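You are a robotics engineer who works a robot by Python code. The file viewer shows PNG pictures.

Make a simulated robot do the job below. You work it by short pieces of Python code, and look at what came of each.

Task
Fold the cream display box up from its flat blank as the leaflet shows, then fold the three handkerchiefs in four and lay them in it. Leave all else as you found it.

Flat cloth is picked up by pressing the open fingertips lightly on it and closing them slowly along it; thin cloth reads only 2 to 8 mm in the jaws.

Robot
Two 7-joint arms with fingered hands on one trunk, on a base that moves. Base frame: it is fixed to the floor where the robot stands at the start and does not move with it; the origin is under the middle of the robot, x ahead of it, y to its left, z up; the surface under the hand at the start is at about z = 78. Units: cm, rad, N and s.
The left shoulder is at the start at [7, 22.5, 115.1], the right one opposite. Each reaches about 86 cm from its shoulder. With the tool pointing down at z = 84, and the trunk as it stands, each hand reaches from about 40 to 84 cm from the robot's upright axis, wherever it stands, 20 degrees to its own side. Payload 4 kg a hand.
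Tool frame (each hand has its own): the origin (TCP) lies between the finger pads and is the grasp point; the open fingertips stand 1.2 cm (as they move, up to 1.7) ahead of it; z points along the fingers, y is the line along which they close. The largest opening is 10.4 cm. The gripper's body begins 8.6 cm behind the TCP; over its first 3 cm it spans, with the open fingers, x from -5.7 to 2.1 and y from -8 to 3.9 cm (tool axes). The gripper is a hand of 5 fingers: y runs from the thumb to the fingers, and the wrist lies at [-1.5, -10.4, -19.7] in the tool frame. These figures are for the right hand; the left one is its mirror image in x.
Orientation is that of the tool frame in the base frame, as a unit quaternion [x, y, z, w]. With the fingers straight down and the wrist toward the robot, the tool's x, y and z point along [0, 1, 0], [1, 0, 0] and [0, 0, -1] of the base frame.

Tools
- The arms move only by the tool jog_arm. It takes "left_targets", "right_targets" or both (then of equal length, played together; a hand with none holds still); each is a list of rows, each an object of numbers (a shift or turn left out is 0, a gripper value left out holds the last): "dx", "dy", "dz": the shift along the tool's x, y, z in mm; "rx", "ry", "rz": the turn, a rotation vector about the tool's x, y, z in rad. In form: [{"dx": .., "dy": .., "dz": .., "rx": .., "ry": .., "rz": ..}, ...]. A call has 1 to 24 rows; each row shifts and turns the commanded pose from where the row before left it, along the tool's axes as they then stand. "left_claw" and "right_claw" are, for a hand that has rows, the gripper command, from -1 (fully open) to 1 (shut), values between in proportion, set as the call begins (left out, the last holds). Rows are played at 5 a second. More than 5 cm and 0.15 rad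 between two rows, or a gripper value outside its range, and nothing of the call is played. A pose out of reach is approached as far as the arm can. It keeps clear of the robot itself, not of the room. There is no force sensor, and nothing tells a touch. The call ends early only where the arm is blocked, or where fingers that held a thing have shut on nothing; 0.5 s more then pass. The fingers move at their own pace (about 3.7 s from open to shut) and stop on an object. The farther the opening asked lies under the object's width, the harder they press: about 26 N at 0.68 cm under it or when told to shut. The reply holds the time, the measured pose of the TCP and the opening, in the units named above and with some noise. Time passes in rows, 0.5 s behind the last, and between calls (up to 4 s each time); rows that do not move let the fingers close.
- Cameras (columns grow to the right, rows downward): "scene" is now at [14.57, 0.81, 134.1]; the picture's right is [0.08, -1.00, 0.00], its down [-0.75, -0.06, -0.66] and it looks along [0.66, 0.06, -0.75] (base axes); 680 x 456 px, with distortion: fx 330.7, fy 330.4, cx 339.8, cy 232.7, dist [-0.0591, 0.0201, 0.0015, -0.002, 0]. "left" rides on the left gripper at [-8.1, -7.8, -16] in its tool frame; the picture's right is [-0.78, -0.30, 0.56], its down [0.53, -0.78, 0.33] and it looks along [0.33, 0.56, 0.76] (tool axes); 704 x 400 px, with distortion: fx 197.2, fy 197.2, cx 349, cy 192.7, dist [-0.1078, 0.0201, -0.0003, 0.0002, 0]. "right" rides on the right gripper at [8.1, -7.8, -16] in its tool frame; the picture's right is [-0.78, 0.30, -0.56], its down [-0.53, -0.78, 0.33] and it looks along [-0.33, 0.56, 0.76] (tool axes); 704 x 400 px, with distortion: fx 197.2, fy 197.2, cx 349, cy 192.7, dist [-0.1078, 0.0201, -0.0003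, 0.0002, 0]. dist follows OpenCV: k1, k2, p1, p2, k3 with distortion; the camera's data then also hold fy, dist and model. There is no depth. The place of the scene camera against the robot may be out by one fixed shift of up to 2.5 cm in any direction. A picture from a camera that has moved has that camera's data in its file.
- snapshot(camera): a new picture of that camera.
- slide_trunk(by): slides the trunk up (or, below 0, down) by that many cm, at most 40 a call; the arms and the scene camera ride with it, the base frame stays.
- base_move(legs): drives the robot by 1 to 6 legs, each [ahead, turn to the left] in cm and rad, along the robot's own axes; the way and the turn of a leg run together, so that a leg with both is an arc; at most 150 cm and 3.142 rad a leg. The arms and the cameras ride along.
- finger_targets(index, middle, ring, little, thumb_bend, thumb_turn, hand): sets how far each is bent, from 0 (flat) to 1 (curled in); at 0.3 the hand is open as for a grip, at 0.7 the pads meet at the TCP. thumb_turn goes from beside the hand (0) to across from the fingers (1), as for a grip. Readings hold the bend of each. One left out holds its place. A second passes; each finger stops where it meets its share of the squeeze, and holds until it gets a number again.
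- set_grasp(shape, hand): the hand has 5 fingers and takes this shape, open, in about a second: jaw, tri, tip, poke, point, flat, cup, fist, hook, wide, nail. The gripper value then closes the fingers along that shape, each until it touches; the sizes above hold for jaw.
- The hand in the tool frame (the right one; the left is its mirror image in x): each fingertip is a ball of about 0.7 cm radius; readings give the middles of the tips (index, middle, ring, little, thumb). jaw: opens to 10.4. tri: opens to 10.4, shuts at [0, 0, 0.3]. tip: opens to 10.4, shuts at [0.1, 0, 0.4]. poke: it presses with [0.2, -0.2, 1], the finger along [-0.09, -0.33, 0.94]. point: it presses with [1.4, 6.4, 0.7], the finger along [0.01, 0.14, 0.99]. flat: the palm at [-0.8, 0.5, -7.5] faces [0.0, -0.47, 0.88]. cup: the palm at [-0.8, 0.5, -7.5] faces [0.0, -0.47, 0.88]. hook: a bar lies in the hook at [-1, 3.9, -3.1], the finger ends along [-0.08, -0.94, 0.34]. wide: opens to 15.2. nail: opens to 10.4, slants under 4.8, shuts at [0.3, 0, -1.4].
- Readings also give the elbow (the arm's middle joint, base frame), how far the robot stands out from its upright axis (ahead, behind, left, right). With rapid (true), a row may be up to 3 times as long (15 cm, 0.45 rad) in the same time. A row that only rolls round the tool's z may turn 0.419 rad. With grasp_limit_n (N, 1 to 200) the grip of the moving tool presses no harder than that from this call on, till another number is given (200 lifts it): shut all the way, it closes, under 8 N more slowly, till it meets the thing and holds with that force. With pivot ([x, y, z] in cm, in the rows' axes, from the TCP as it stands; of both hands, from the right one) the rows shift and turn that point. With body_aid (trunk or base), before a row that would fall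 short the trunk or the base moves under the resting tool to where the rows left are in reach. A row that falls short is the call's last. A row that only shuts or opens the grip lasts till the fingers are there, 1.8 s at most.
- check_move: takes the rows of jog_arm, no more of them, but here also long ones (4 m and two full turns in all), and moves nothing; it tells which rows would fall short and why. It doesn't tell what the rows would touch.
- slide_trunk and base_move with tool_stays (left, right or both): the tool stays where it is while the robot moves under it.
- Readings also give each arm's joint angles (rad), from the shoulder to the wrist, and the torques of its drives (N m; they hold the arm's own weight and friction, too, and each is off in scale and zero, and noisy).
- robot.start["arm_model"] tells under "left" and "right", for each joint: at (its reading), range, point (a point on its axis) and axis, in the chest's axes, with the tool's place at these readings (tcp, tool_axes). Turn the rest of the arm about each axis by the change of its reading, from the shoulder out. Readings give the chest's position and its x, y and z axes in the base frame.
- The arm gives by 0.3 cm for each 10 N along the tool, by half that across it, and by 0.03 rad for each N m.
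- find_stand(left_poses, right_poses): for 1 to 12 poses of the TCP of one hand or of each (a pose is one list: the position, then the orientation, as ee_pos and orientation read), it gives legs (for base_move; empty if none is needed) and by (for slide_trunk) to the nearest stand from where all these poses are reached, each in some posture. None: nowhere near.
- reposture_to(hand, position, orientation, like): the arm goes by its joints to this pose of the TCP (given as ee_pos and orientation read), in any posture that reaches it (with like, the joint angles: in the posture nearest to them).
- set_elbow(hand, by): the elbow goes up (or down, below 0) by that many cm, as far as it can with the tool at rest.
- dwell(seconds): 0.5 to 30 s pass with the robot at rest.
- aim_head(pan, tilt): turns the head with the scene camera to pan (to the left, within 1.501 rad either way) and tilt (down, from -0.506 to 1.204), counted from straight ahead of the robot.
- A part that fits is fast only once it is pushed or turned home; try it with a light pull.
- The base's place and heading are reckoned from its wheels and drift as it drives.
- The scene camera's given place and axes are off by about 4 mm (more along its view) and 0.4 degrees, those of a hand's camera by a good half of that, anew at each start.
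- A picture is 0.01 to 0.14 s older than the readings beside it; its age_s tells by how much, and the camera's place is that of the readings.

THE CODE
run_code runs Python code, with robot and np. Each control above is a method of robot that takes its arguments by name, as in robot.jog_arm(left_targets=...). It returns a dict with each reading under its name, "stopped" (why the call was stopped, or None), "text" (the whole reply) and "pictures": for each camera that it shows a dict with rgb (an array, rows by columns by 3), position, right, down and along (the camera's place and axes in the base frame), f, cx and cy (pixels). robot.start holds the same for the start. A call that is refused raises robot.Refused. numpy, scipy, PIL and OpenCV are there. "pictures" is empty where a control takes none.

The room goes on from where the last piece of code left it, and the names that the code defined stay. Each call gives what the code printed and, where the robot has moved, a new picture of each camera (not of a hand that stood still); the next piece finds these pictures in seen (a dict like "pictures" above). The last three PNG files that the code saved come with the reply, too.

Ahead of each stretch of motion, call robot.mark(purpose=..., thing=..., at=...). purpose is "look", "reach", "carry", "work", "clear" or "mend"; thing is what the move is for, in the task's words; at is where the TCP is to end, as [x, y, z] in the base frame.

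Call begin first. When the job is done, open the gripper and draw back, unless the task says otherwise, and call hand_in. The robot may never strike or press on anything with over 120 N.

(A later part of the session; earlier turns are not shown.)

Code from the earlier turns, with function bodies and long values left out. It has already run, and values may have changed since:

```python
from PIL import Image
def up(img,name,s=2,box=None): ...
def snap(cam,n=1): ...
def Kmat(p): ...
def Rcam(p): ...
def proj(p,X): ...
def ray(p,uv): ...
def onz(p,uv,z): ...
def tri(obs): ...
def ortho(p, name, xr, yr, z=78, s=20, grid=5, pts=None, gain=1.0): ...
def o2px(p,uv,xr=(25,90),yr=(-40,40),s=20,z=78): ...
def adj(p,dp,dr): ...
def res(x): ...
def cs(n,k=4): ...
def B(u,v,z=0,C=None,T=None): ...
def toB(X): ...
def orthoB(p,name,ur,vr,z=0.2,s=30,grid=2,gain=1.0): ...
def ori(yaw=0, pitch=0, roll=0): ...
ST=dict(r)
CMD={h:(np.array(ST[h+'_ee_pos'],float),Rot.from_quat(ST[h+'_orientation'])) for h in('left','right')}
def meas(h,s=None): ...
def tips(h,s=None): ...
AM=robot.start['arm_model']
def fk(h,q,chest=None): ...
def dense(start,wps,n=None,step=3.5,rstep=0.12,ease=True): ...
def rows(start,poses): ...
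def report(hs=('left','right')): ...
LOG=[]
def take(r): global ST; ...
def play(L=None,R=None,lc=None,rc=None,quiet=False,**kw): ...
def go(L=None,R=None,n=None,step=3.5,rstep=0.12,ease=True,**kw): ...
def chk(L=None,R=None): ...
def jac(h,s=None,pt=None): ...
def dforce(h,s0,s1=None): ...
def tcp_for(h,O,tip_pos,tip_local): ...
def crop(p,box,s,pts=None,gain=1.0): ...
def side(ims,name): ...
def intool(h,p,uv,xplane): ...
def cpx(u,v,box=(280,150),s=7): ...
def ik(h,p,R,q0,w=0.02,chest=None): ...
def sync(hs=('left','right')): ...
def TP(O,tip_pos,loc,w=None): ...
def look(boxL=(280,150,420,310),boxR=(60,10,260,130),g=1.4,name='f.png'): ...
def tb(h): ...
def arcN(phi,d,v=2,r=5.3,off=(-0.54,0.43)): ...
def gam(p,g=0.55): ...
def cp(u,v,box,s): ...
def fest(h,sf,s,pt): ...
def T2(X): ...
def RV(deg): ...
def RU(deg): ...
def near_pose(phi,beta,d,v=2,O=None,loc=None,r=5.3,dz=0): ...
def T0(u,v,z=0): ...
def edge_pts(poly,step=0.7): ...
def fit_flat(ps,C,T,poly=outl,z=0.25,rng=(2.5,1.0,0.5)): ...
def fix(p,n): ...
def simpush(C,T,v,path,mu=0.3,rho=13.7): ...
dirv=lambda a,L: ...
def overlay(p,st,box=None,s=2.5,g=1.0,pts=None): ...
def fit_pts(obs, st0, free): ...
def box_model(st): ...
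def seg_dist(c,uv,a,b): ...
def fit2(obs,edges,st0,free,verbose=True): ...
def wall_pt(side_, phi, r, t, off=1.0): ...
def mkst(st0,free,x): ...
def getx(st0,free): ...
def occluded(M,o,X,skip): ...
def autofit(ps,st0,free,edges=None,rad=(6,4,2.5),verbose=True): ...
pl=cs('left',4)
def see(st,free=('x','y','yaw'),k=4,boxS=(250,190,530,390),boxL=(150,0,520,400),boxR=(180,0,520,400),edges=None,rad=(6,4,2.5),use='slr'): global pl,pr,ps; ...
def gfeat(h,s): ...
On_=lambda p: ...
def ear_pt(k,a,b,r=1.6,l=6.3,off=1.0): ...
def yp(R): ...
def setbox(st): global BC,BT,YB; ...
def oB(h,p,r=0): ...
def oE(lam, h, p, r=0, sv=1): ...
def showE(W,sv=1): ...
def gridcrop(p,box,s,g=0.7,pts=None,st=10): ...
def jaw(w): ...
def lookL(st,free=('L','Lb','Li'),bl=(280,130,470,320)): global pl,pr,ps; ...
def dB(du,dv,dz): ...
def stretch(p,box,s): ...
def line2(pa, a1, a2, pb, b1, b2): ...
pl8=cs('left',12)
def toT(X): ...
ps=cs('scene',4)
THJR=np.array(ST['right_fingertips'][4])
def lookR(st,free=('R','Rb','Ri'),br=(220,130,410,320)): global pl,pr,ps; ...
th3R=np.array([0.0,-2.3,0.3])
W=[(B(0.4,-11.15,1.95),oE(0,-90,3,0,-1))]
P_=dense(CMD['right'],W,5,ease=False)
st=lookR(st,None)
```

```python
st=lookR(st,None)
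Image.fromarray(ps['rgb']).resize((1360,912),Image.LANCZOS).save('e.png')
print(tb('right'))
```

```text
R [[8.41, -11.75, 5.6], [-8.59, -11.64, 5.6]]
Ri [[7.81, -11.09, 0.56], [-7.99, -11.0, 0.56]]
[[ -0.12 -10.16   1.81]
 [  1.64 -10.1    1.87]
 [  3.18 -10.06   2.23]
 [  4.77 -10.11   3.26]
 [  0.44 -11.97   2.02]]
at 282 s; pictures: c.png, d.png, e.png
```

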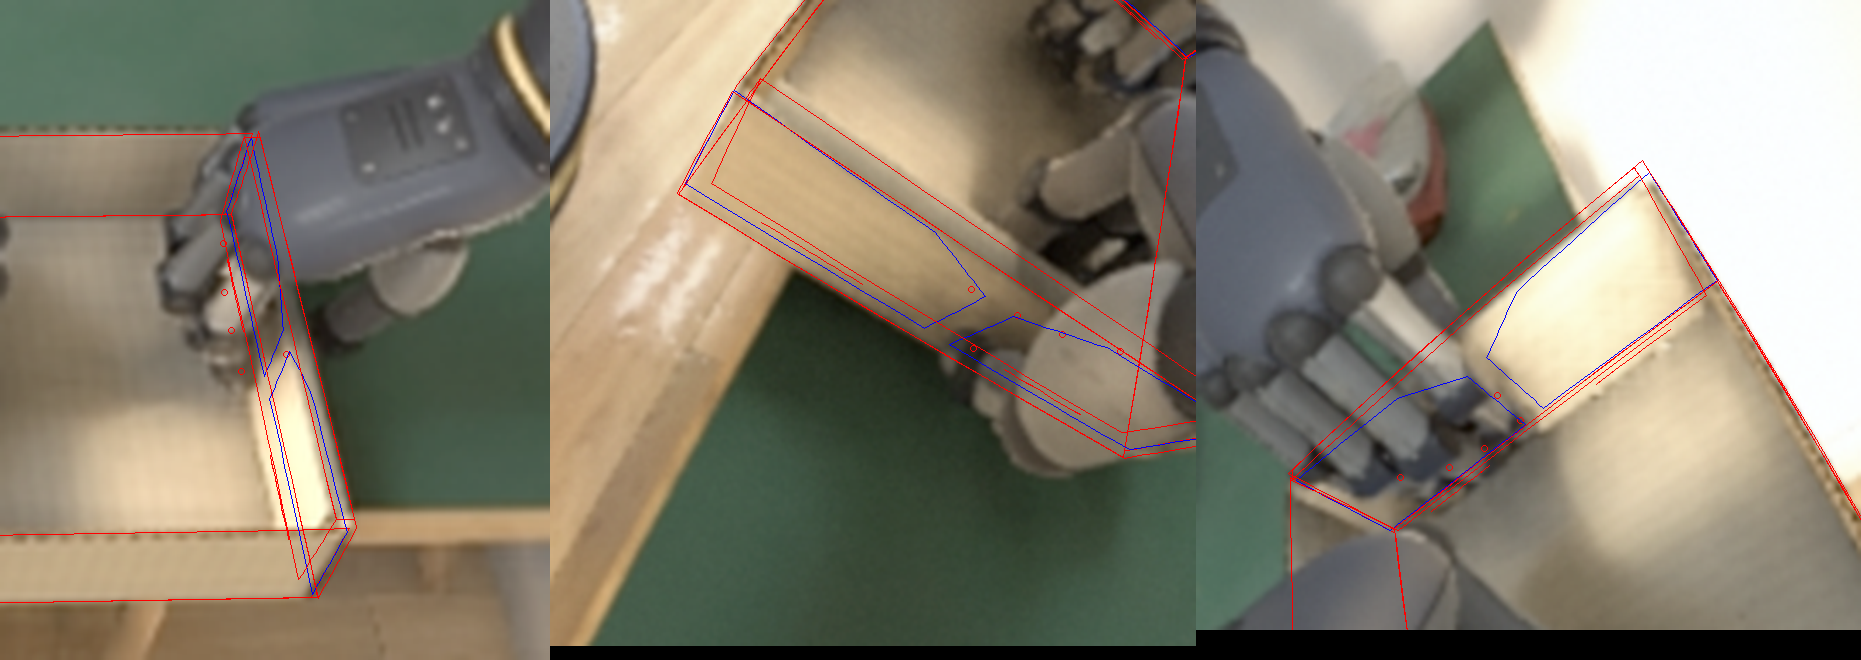

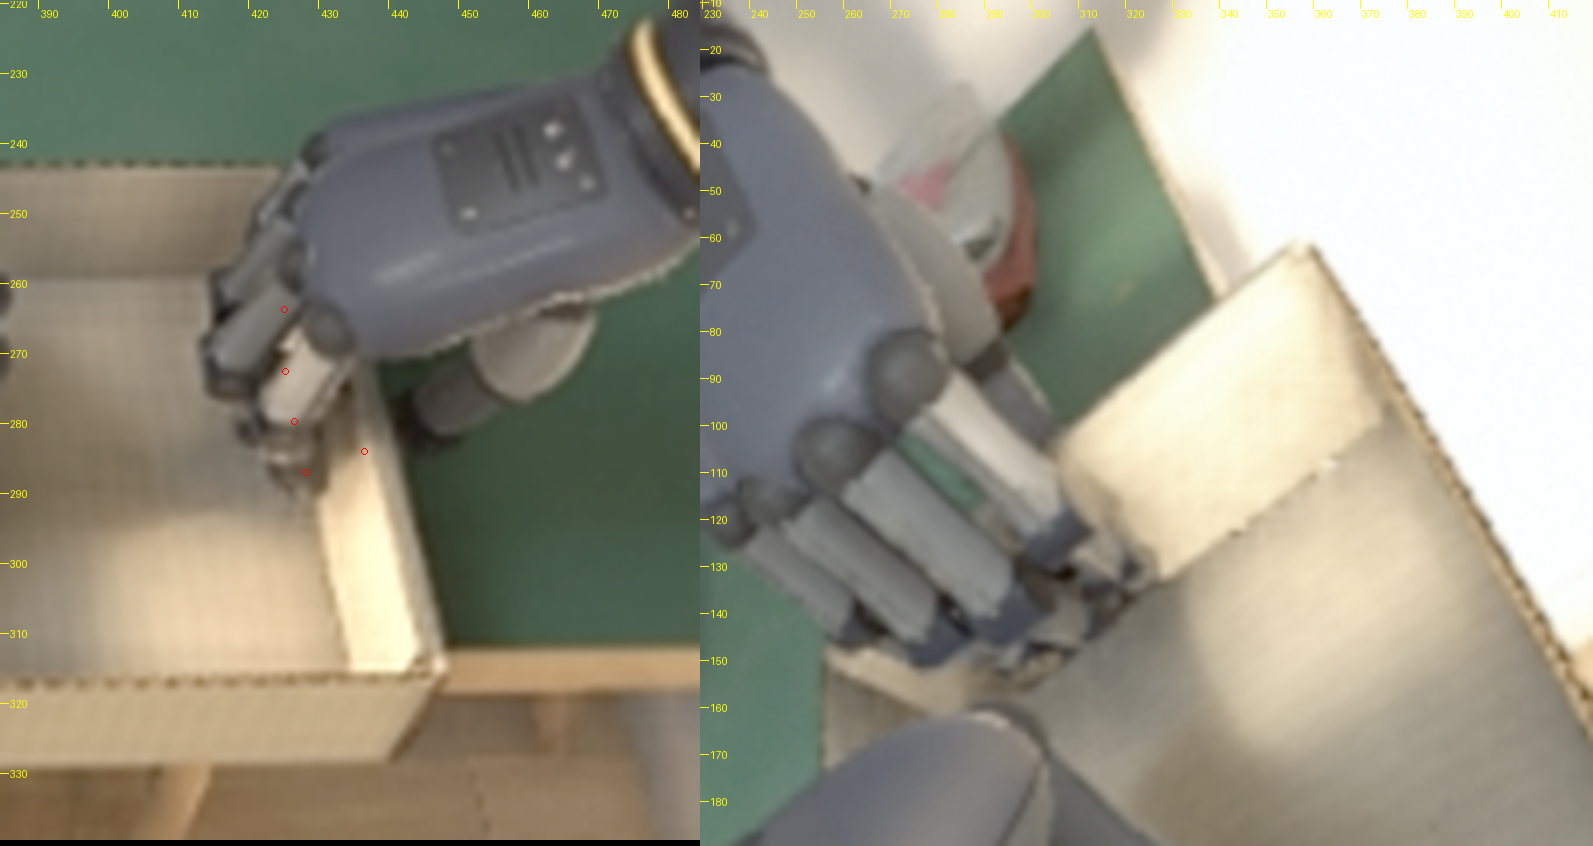

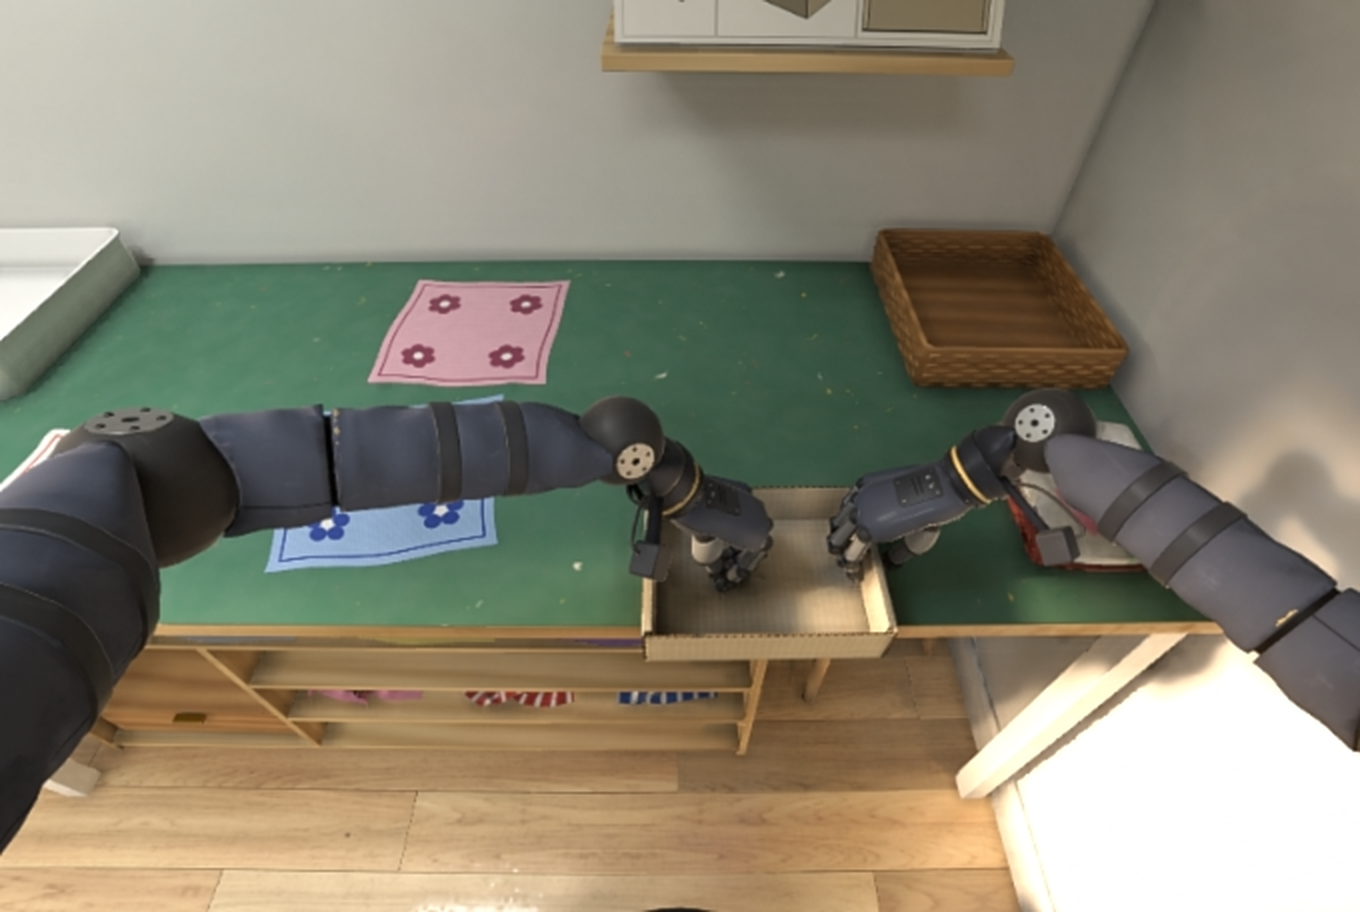

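```python
for uv in [(327,133),(343,123.5),(364,108.5),(374,102),(310,141)]:
    print(uv, toB(onz(pl,uv,78.2)).round(2))
for uv in [(430,293),(434.5,315)]:
    print(uv, toB(onz(ps,uv,78.2)).round(2))
pl8=cs('left',16)
gridcrop(pl8,(315,85,390,145),16,0.9,st=5).save('a.png')
print(LOG[-1].keys() if isinstance(LOG[-1],dict) else type(LOG[-1]))
```

```text
Traceback (most recent call last):
  File "code135", line 2, in <module>
    print(uv, toB(onz(pl,uv,78.2)).round(2))
              ~~~^^^^^^^^^^^^^^^^^
  File "code6", line 18, in toB
    d=np.array(X)[:2]-BC; return np.array([d[0]*np.cos(BT)+d[1]*np.sin(BT),-d[0]*np.sin(BT)+d[1]*np.cos(BT),X[2]-78])
      ~~~~~~~~~~~~~~~^~~
ValueError: operands could not be broadcast together with shapes (1,3) (2,)
at 282 s; pictures: none, as the robot has not moved
```

```python
for uv in [(327,133),(343,123.5),(364,108.5),(374,102),(310,141)]:
    print(uv, toB(onz(pl,uv,78.2)[0]).round(2))
for uv in [(430,293),(434.5,315)]:
    print(uv, toB(onz(ps,uv,78.2)[0]).round(2))
pl8=cs('left',16)
gridcrop(pl8,(315,85,390,145),16,0.9,st=5).save('a.png')
```

```text
(327, 133) [  0.16 -11.01   0.2 ]
(343, 123.5) [ -2.51 -10.57   0.2 ]
(364, 108.5) [ -5.86 -10.47   0.2 ]
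(374, 102) [ -7.32 -10.35   0.2 ]
(310, 141) [  3.21 -11.93   0.2 ]
(430, 293) [ -0.61 -10.76   0.2 ]
(434.5, 315) [ -5.68 -10.68   0.2 ]
at 282 s; pictures: a.png
```

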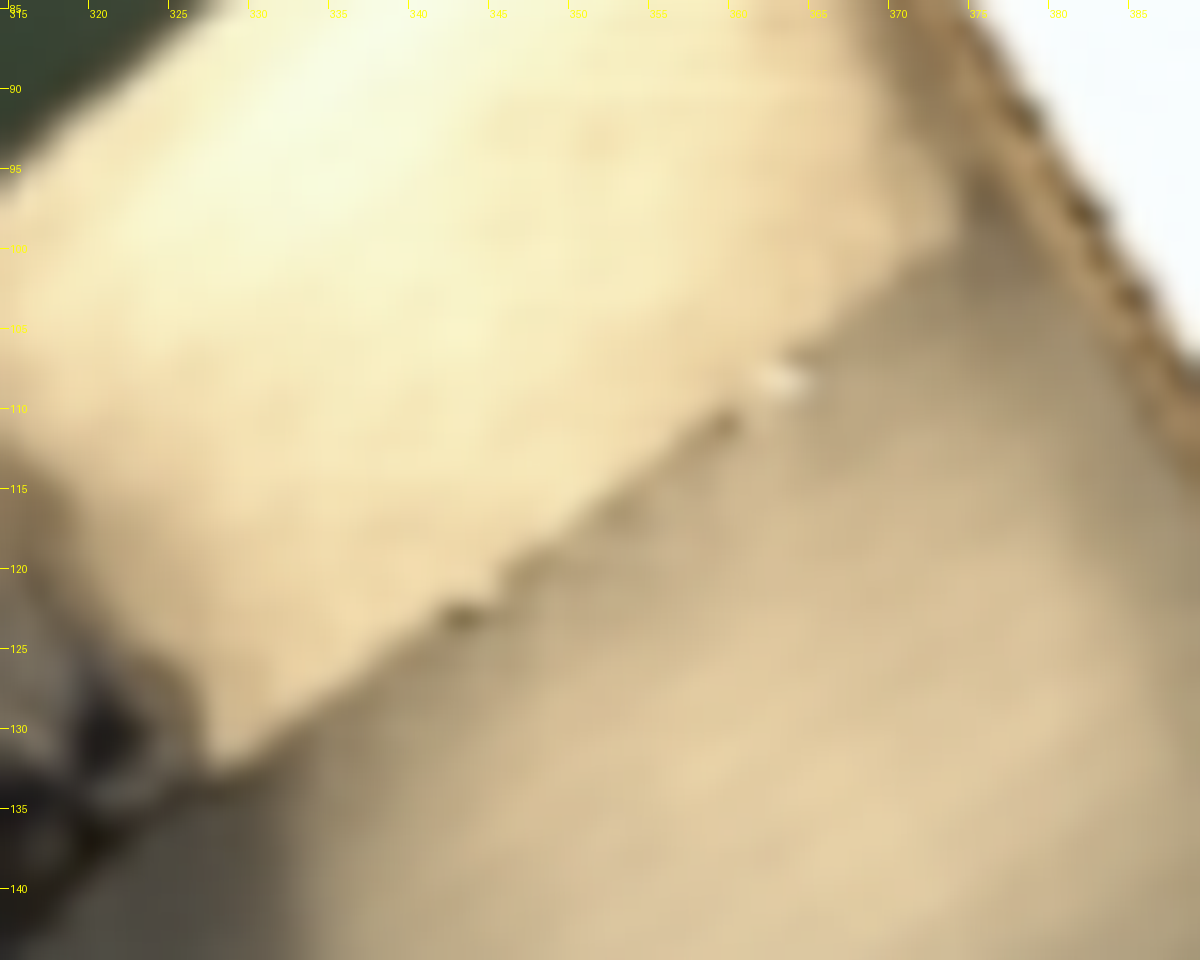

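```python
O=oE(0,-90,-3,0,-1)
robot.mark(purpose='work',thing='right inner wall of the box: press its tabs into the slots',at=B(0.4,-11.2,1.05).tolist())
go(R=[(B(0.4,-11.2,1.05),O)],n=4)
print(tb('right'))
pl8=cs('left',12)
side([gridcrop(pl8,(300,45,390,145),9,0.9,st=5),gridcrop(cs('scene',8),(385,220,485,340),7)],'a.png')
```

```text
right pos [ 37.18 -14.36  79.94] err [ 0.08 -0.02  0.89] rot err [ 0.007 -0.005  0.006] w 1.38 jaw bend [0.69, 0.68, 0.68, 0.69, 0.66, 1.0]
   q [0.707, 0.738, -0.894, 1.497, -1.63, 1.255, 1.995] tq [9.1, 6.07, 0.51, -0.42, -1.17, -0.29, -0.34] elbow [15.5, -41.9, 102.1]
[[  0.18 -10.17   1.72]
 [  1.54 -10.03   1.7 ]
 [  3.21 -10.08   1.96]
 [  4.73 -10.08   3.09]
 [  0.47 -11.85   2.  ]]
at 283 s; pictures: scene, right, a.png
```

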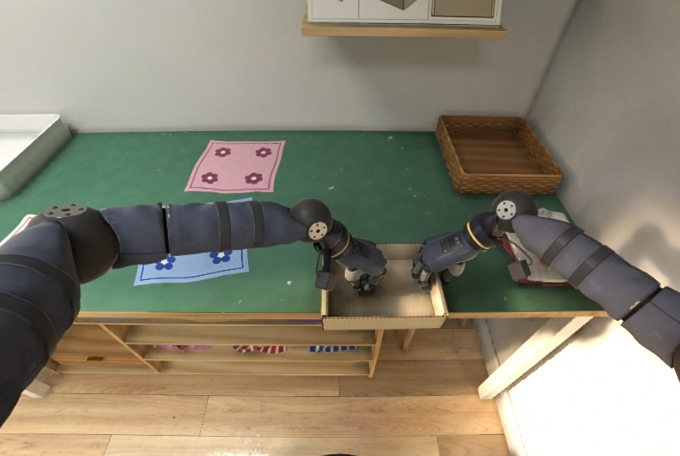

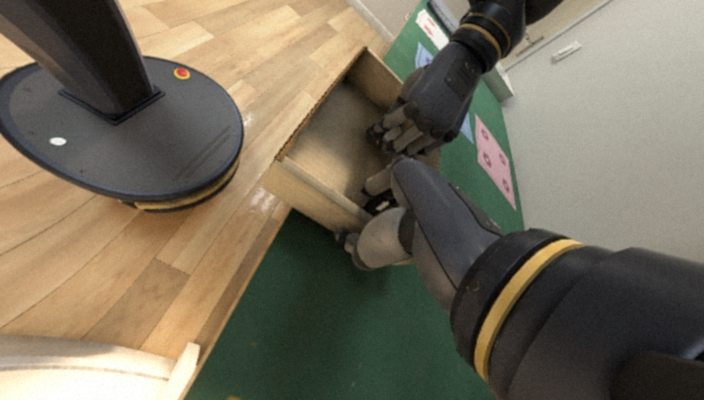

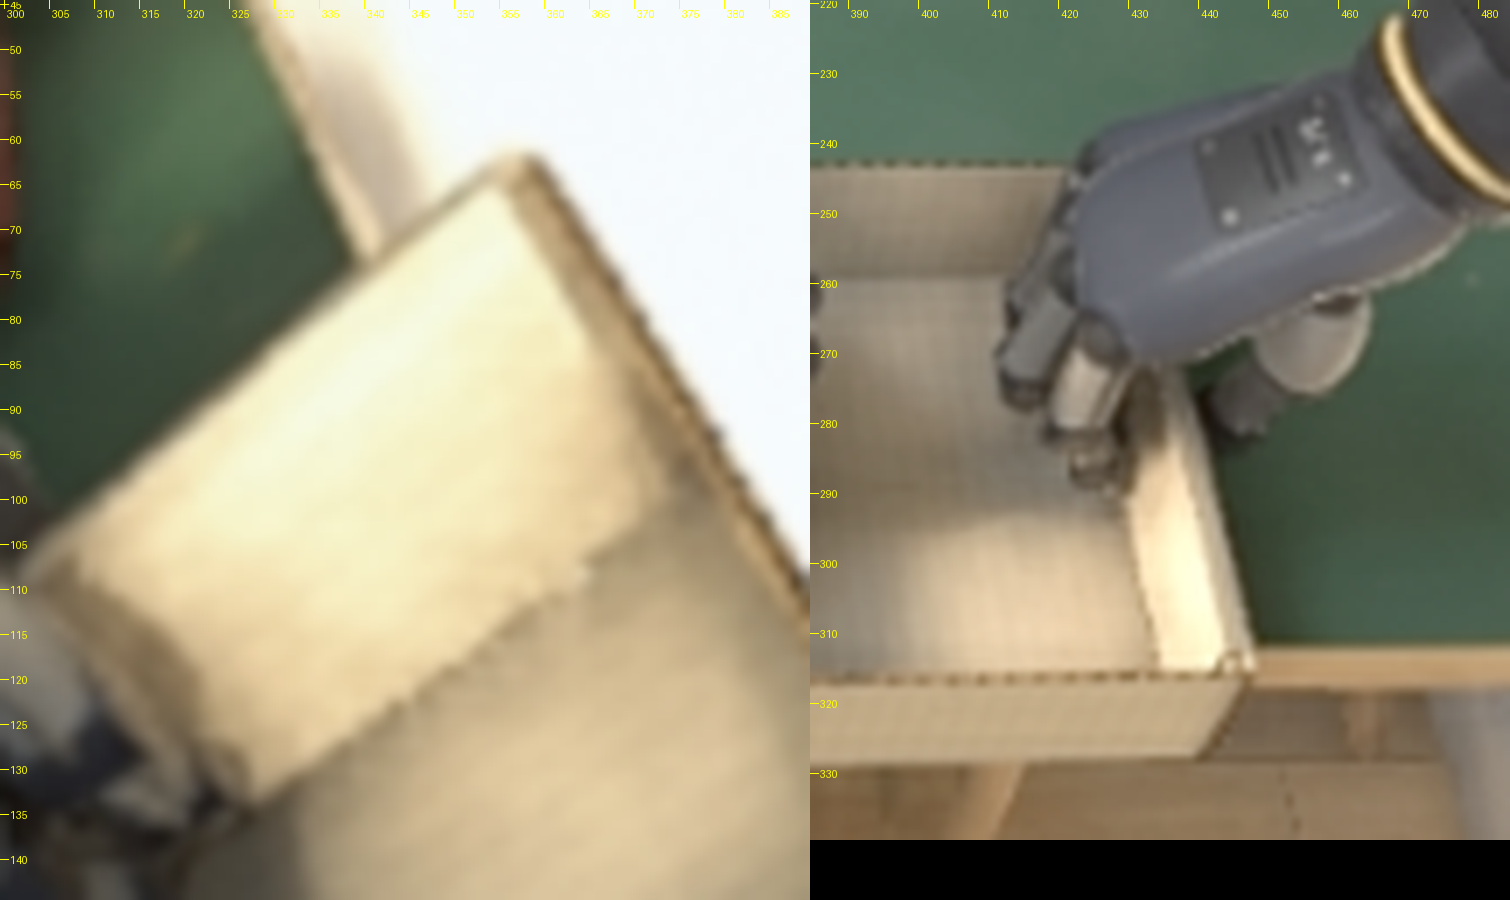

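```python
robot.mark(purpose='clear',thing='right end wall of the box',at=B(0.4,-11.2,7.9).tolist())
O=oE(0,-90,-3,0,-1)
seq=[(B(0.4,-11.15,1.7),O),(B(0.4,-11.15,1.95),O),(B(0.4,-11.15,2.1),O),(B(0.4,-11.15,2.6),O),(B(0.4,-11.1,3.8),O),(B(0.4,-11.0,5.4),O),(B(0.4,-11.0,7.0),O),(B(0.4,-11.1,7.9),O)]
play(R=seq,rc=0.55)
print(tb('right'))
pl8=cs('left',12); ps=cs('scene',8)
side([gridcrop(pl8,(270,45,390,165),8,0.9,st=5),gridcrop(ps,(385,220,485,340),8)],'a.png')
```

```text
right pos [ 37.12 -14.35  85.86] err [ 0.04 -0.11 -0.04] rot err [0.    0.    0.004] w 2.51 jaw bend [0.61, 0.61, 0.61, 0.61, 0.6, 1.0]
   q [0.78, 0.784, -0.867, 1.609, -1.593, 1.342, 2.112] tq [17.18, 5.57, 6.11, 3.22, 0.44, -0.2, -0.09] elbow [16.3, -43.0, 104.2]
[[ -0.16  -9.26   7.34]
 [  1.48  -9.32   7.36]
 [  3.11  -9.31   7.77]
 [  4.72  -9.05   8.95]
 [  0.42 -13.2    7.7 ]]
at 286 s; pictures: scene, right, a.png
```

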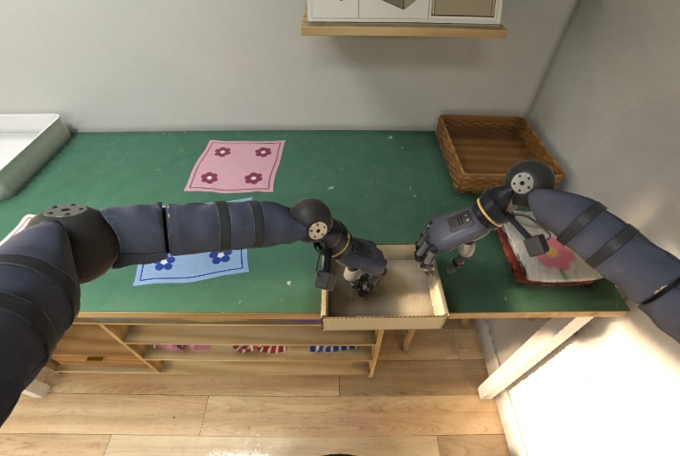

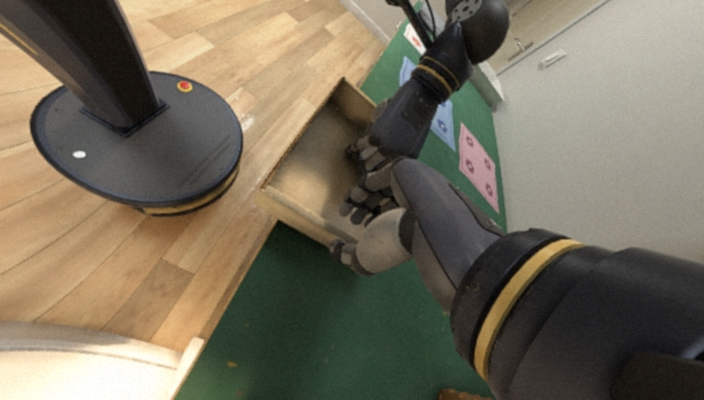

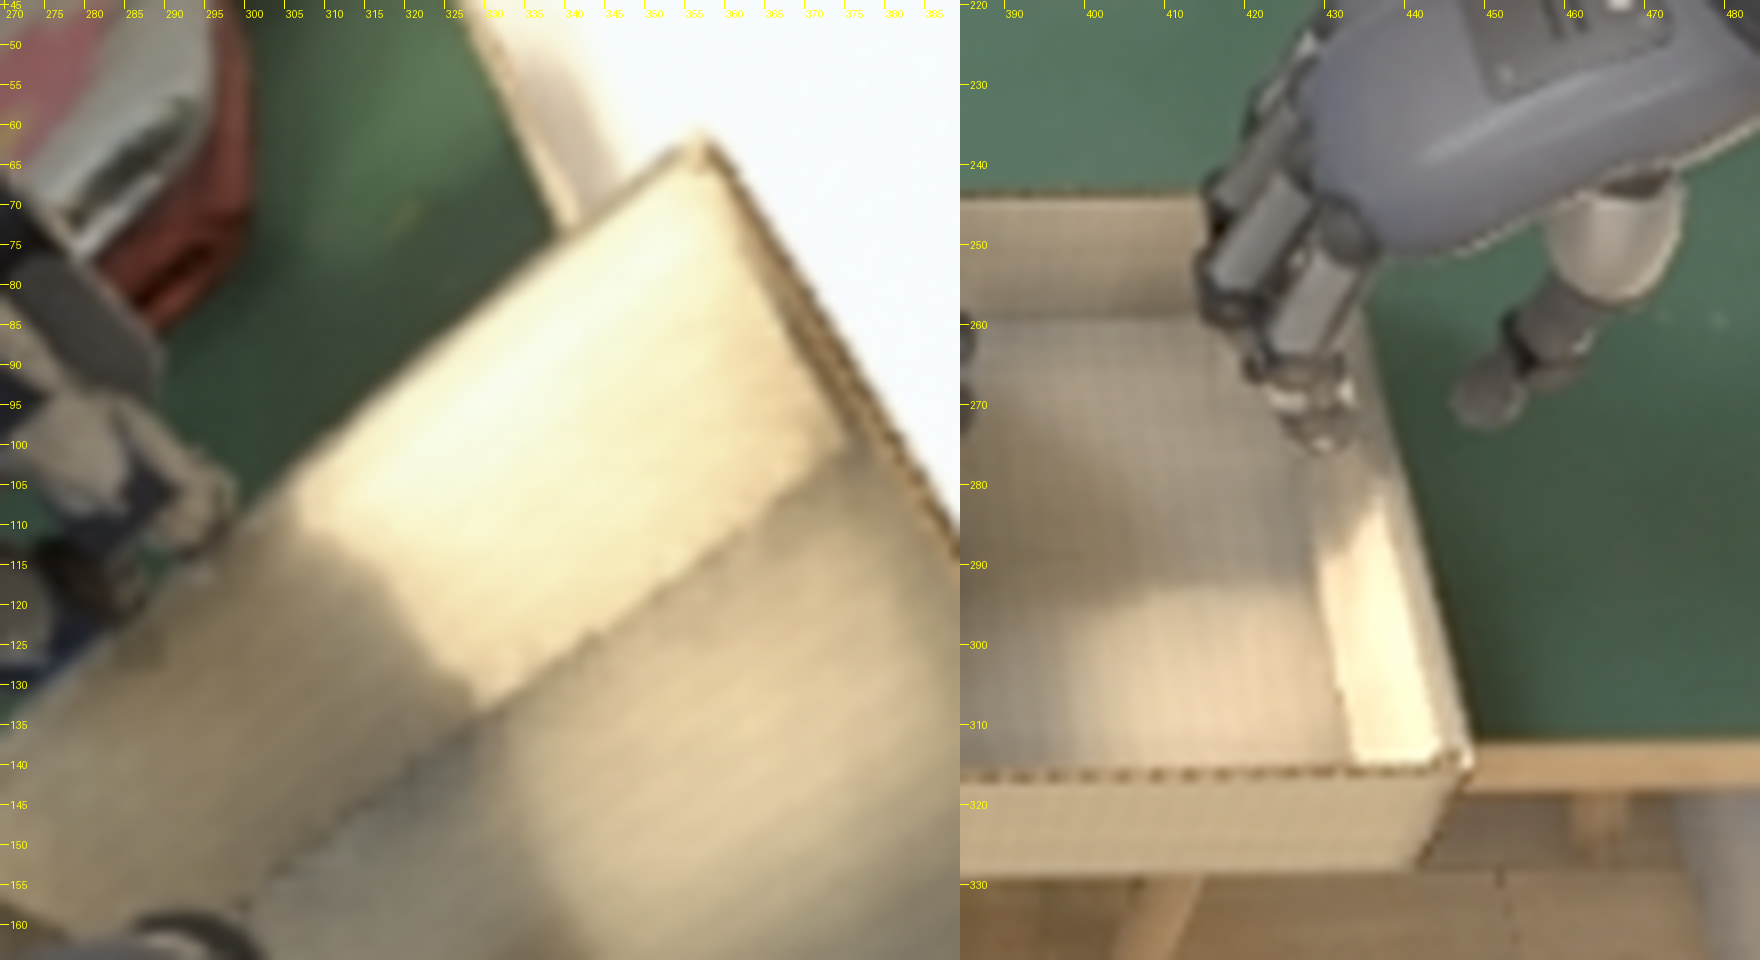

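```python
IXC_R=np.array([0.55,0.72,0.38])
O=oE(0,-90,0,0,-1)
t0=TP(O,B(0.0,-11.05,7.3),IXC_R); t1=TP(O,B(0.0,-11.05,5.7),IXC_R)
robot.mark(purpose='work',thing='top of the right end wall: press the tabs home',at=t1[0].tolist())
play(R=dense(CMD['right'],[t0],4,ease=False)+dense(t0,[t1],4),rc=0.97)
print(tb('right'))
pl8=cs('left',12); ps=cs('scene',8)
side([gridcrop(pl8,(270,45,390,165),8,0.9,st=5),gridcrop(ps,(385,220,485,340),8)],'a.png')
```

```text
right pos [ 37.35 -14.77  84.73] err [0.01 0.11 0.65] rot err [ 0.008 -0.003  0.004] w 0.0 jaw bend [0.7, 0.71, 0.71, 0.71, 0.7, 1.0]
   q [0.74, 0.789, -0.843, 1.56, -1.541, 1.307, 2.023] tq [11.38, 7.24, 1.99, -0.12, -1.1, 0.21, -0.41] elbow [15.6, -43.2, 103.6]
[[ -0.   -11.48   6.3 ]
 [  1.67 -11.52   6.35]
 [  3.25 -11.29   6.77]
 [  4.83 -11.01   7.99]
 [  0.72 -12.36   6.46]]
at 288 s; pictures: scene, right, a.png
```

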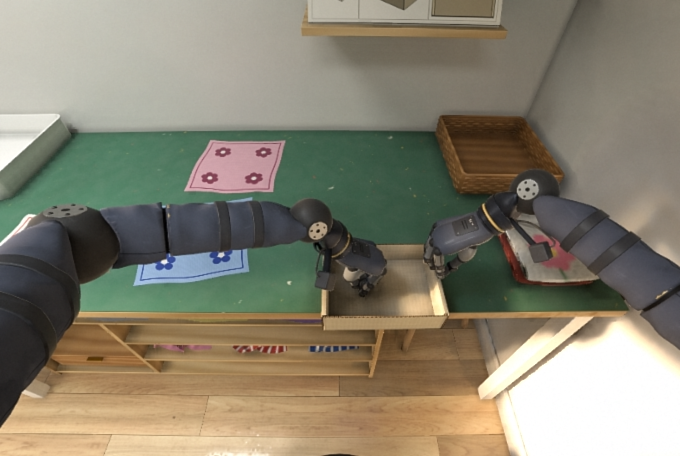

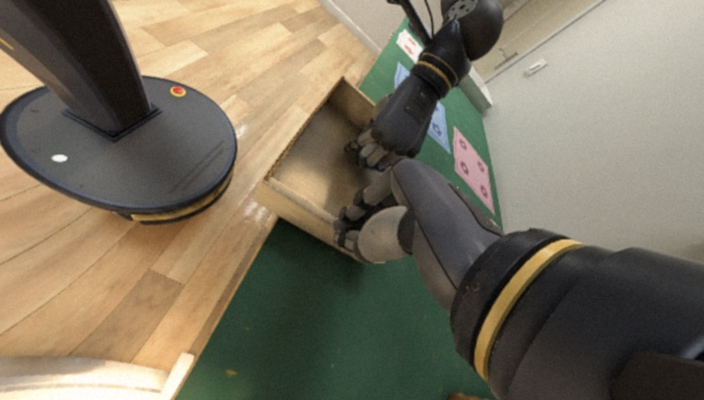

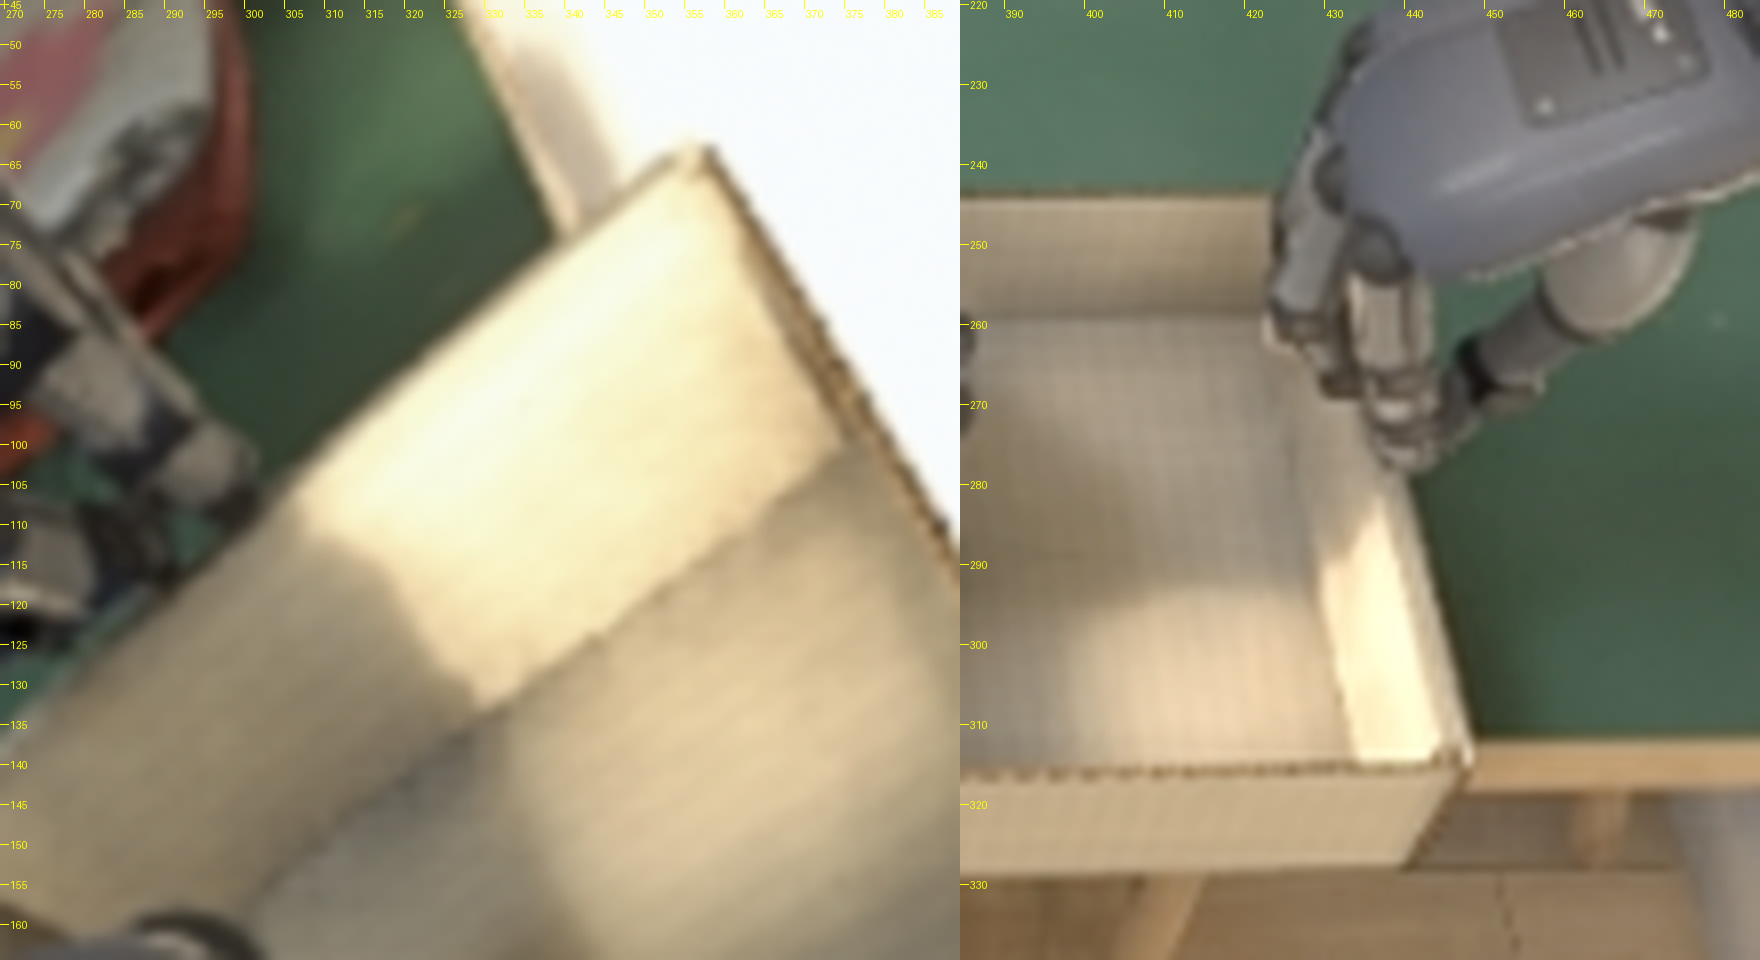

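```python
for i,s in enumerate(LOG):
    try:
        T=tips('left',s)
    except Exception as e: continue
    if 83.5<T[0,2]<85 and s['left_width']<0.6: print(i,s.get('time'),np.array([toB(t) for t in T]).round(2).tolist())
print(len(LOG)); print(ST.keys())
pr=cs('right',10)
side([gridcrop(pr,(240,130,400,290),6,0.7,st=10)],'a.png')
```

```text
117 260.5 [[-0.67, 11.83, 6.4], [0.93, 11.46, 6.42], [2.65, 11.28, 6.59], [4.09, 11.01, 7.91], [0.08, 12.52, 6.32]]
118 262.0 [[-0.84, 11.89, 6.33], [0.97, 11.45, 6.41], [2.69, 11.27, 6.58], [4.13, 11.0, 7.9], [0.08, 12.7, 6.37]]
119 262.9 [[-0.84, 11.89, 6.33], [0.97, 11.45, 6.41], [2.69, 11.27, 6.58], [4.13, 11.0, 7.9], [0.14, 12.6, 6.45]]
130
dict_keys(['stopped', 'text', 'time', 'left_ee_pos', 'left_orientation', 'left_width', 'left_shape', 'left_bend', 'left_fingertips', 'left_joint angles', 'left_joint torques', 'left_elbow', 'right_ee_pos', 'right_orientation', 'right_width', 'right_shape', 'right_bend', 'right_fingertips', 'right_joint angles', 'right_joint torques', 'right_elbow', "right joints allow a turn about the tool's z of", 'trunk travel left (down, up)', 'robot x, y, heading', 'stands out', 'chest position', 'chest axes', 'head pan, tilt', 'pictures'])
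at 288 s; pictures: a.png
```

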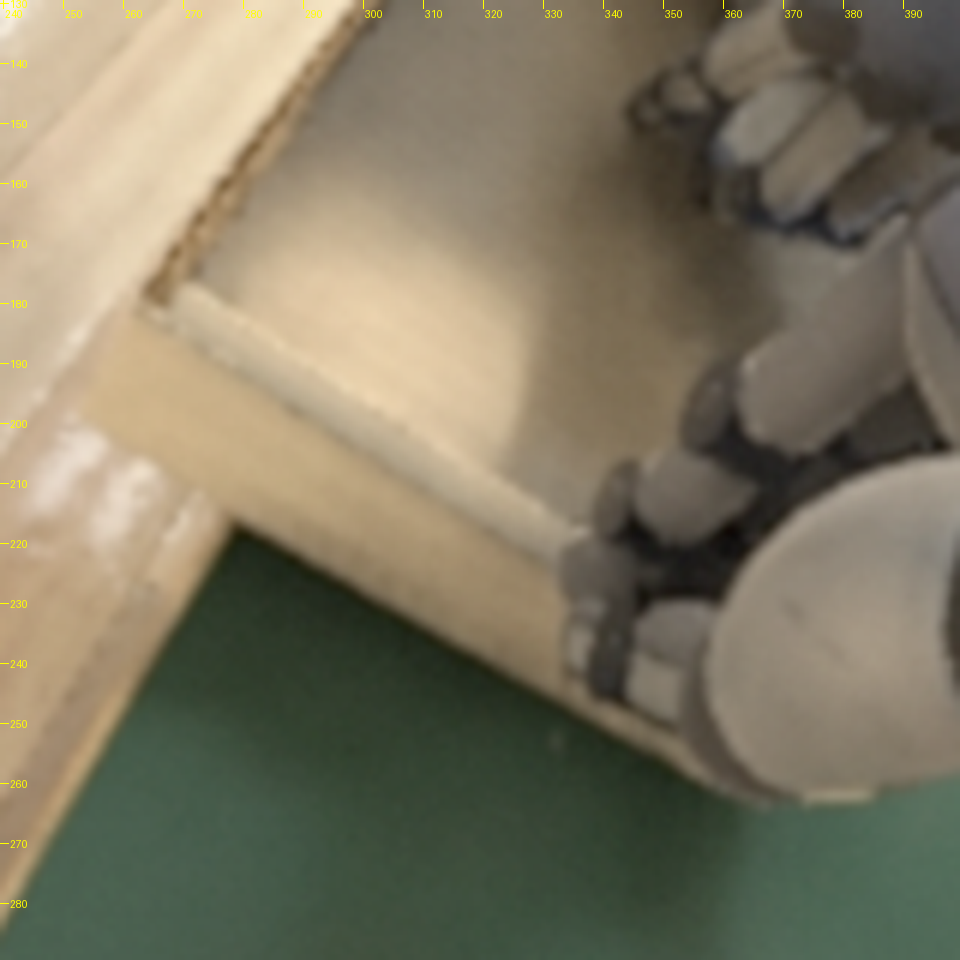

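```python
print(ST['robot x, y, heading'],ST['stands out'],ST['chest position'])
def RB(x,y,z):
    bx,by,th=ST['robot x, y, heading']; c,s=np.cos(th),np.sin(th)
    return np.array([bx+c*x-s*y,by+s*x+c*y,z])
def toR(X):
    bx,by,th=ST['robot x, y, heading']; c,s=np.cos(th),np.sin(th); d=np.array(X[:2])-[bx,by]
    return np.array([c*d[0]+s*d[1],-s*d[0]+c*d[1],X[2]])
def HD(): return np.degrees(ST['robot x, y, heading'][2])
OL=oE(0,-84,-3); OL2=oE(0,-80,-3)
print(toB(CMD['left'][0]))
Lw=[(B(0.0,4.1,2.2),OL),(B(2.8,6.0,2.3),OL,1.5),(B(12.2,15.8,2.3),OL,1.4)]
Rw=[(B(0.6,-11.8,9.5),oE(0,-88,0,0,-1)),(RB(49,-19,94),ori(HD()+55)),(RB(47,-23,97),ori(HD()+15))]
print(chk(L=Lw,R=Rw)['text'])
for w in Lw: print(ik('left',w[0],w[1],np.array(ST['left_joint angles'])))
for w in Rw: print(ik('right',w[0],w[1],np.array(ST['right_joint angles'])))
print(AM['left']['range'])
```

```text
[-15.03, -2.03, 0.135] [57.0, 27.0, 39.0, 53.0] [-14.98, -2.07, 120.69]
[-0.06629551  4.12128865  0.61716111]
every row is in reach
left fingertips at the last pose, as now bent (base frame): [[43.5, 14.2, 80.1], [45.7, 14.4, 80.0], [47.2, 14.5, 80.2], [48.6, 14.7, 81.4], [44.6, 14.4, 80.6]]
right fingertips at the last pose, as now bent (base frame): [[34.6, -18.0, 96.6], [35.3, -19.5, 96.6], [36.1, -20.9, 97.0], [36.9, -22.3, 98.2], [34.0, -19.0, 96.7]]
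(array([ 1.22,  0.36, -1.71,  1.48, -1.67,  0.72,  2.77]), 0.0, array([ 16.8,  34.9, 109.6]), array([ 33.2,  10.2, 100.4]))
(array([ 1.21,  0.38, -1.67,  1.39, -1.57,  0.76,  2.62]), 0.0, array([ 16.6,  35.3, 109.5]), array([ 35.7,  12.5, 100.5]))
(array([ 1.16,  0.39, -1.47,  1.  , -1.33,  0.96,  2.1 ]), 0.0, array([ 15.9,  35.8, 108.6]), array([ 43.3,  23.7, 100.5]))
(array([ 0.77,  0.81, -0.83,  1.61, -1.54,  1.33,  2.11]), 0.0, array([ 15.6, -43.8, 104.7]), array([ 40.2, -25.1, 107.2]))
(array([ 0.68,  0.92, -0.67,  1.99, -1.87,  1.23,  2.95]), 0.0, array([ 12.8, -46.7, 105.5]), array([ 32.6, -24.2, 113.7]))
(array([ 2.17,  1.13, -2.55,  1.87, -1.07,  0.44,  2.98]), 12.53, array([ 12.2, -50.7, 127.9]), array([ 34.5, -33.9, 114.3]))
[[-1.15192, 2.96706], [-0.40143, 2.56563], [-2.56563, 2.56563], [0.03491, 2.51327], [-2.86234, 2.86234], [-2.00713, 2.00713], [-3.00197, 3.00197]]
at 288 s; pictures: scene
```

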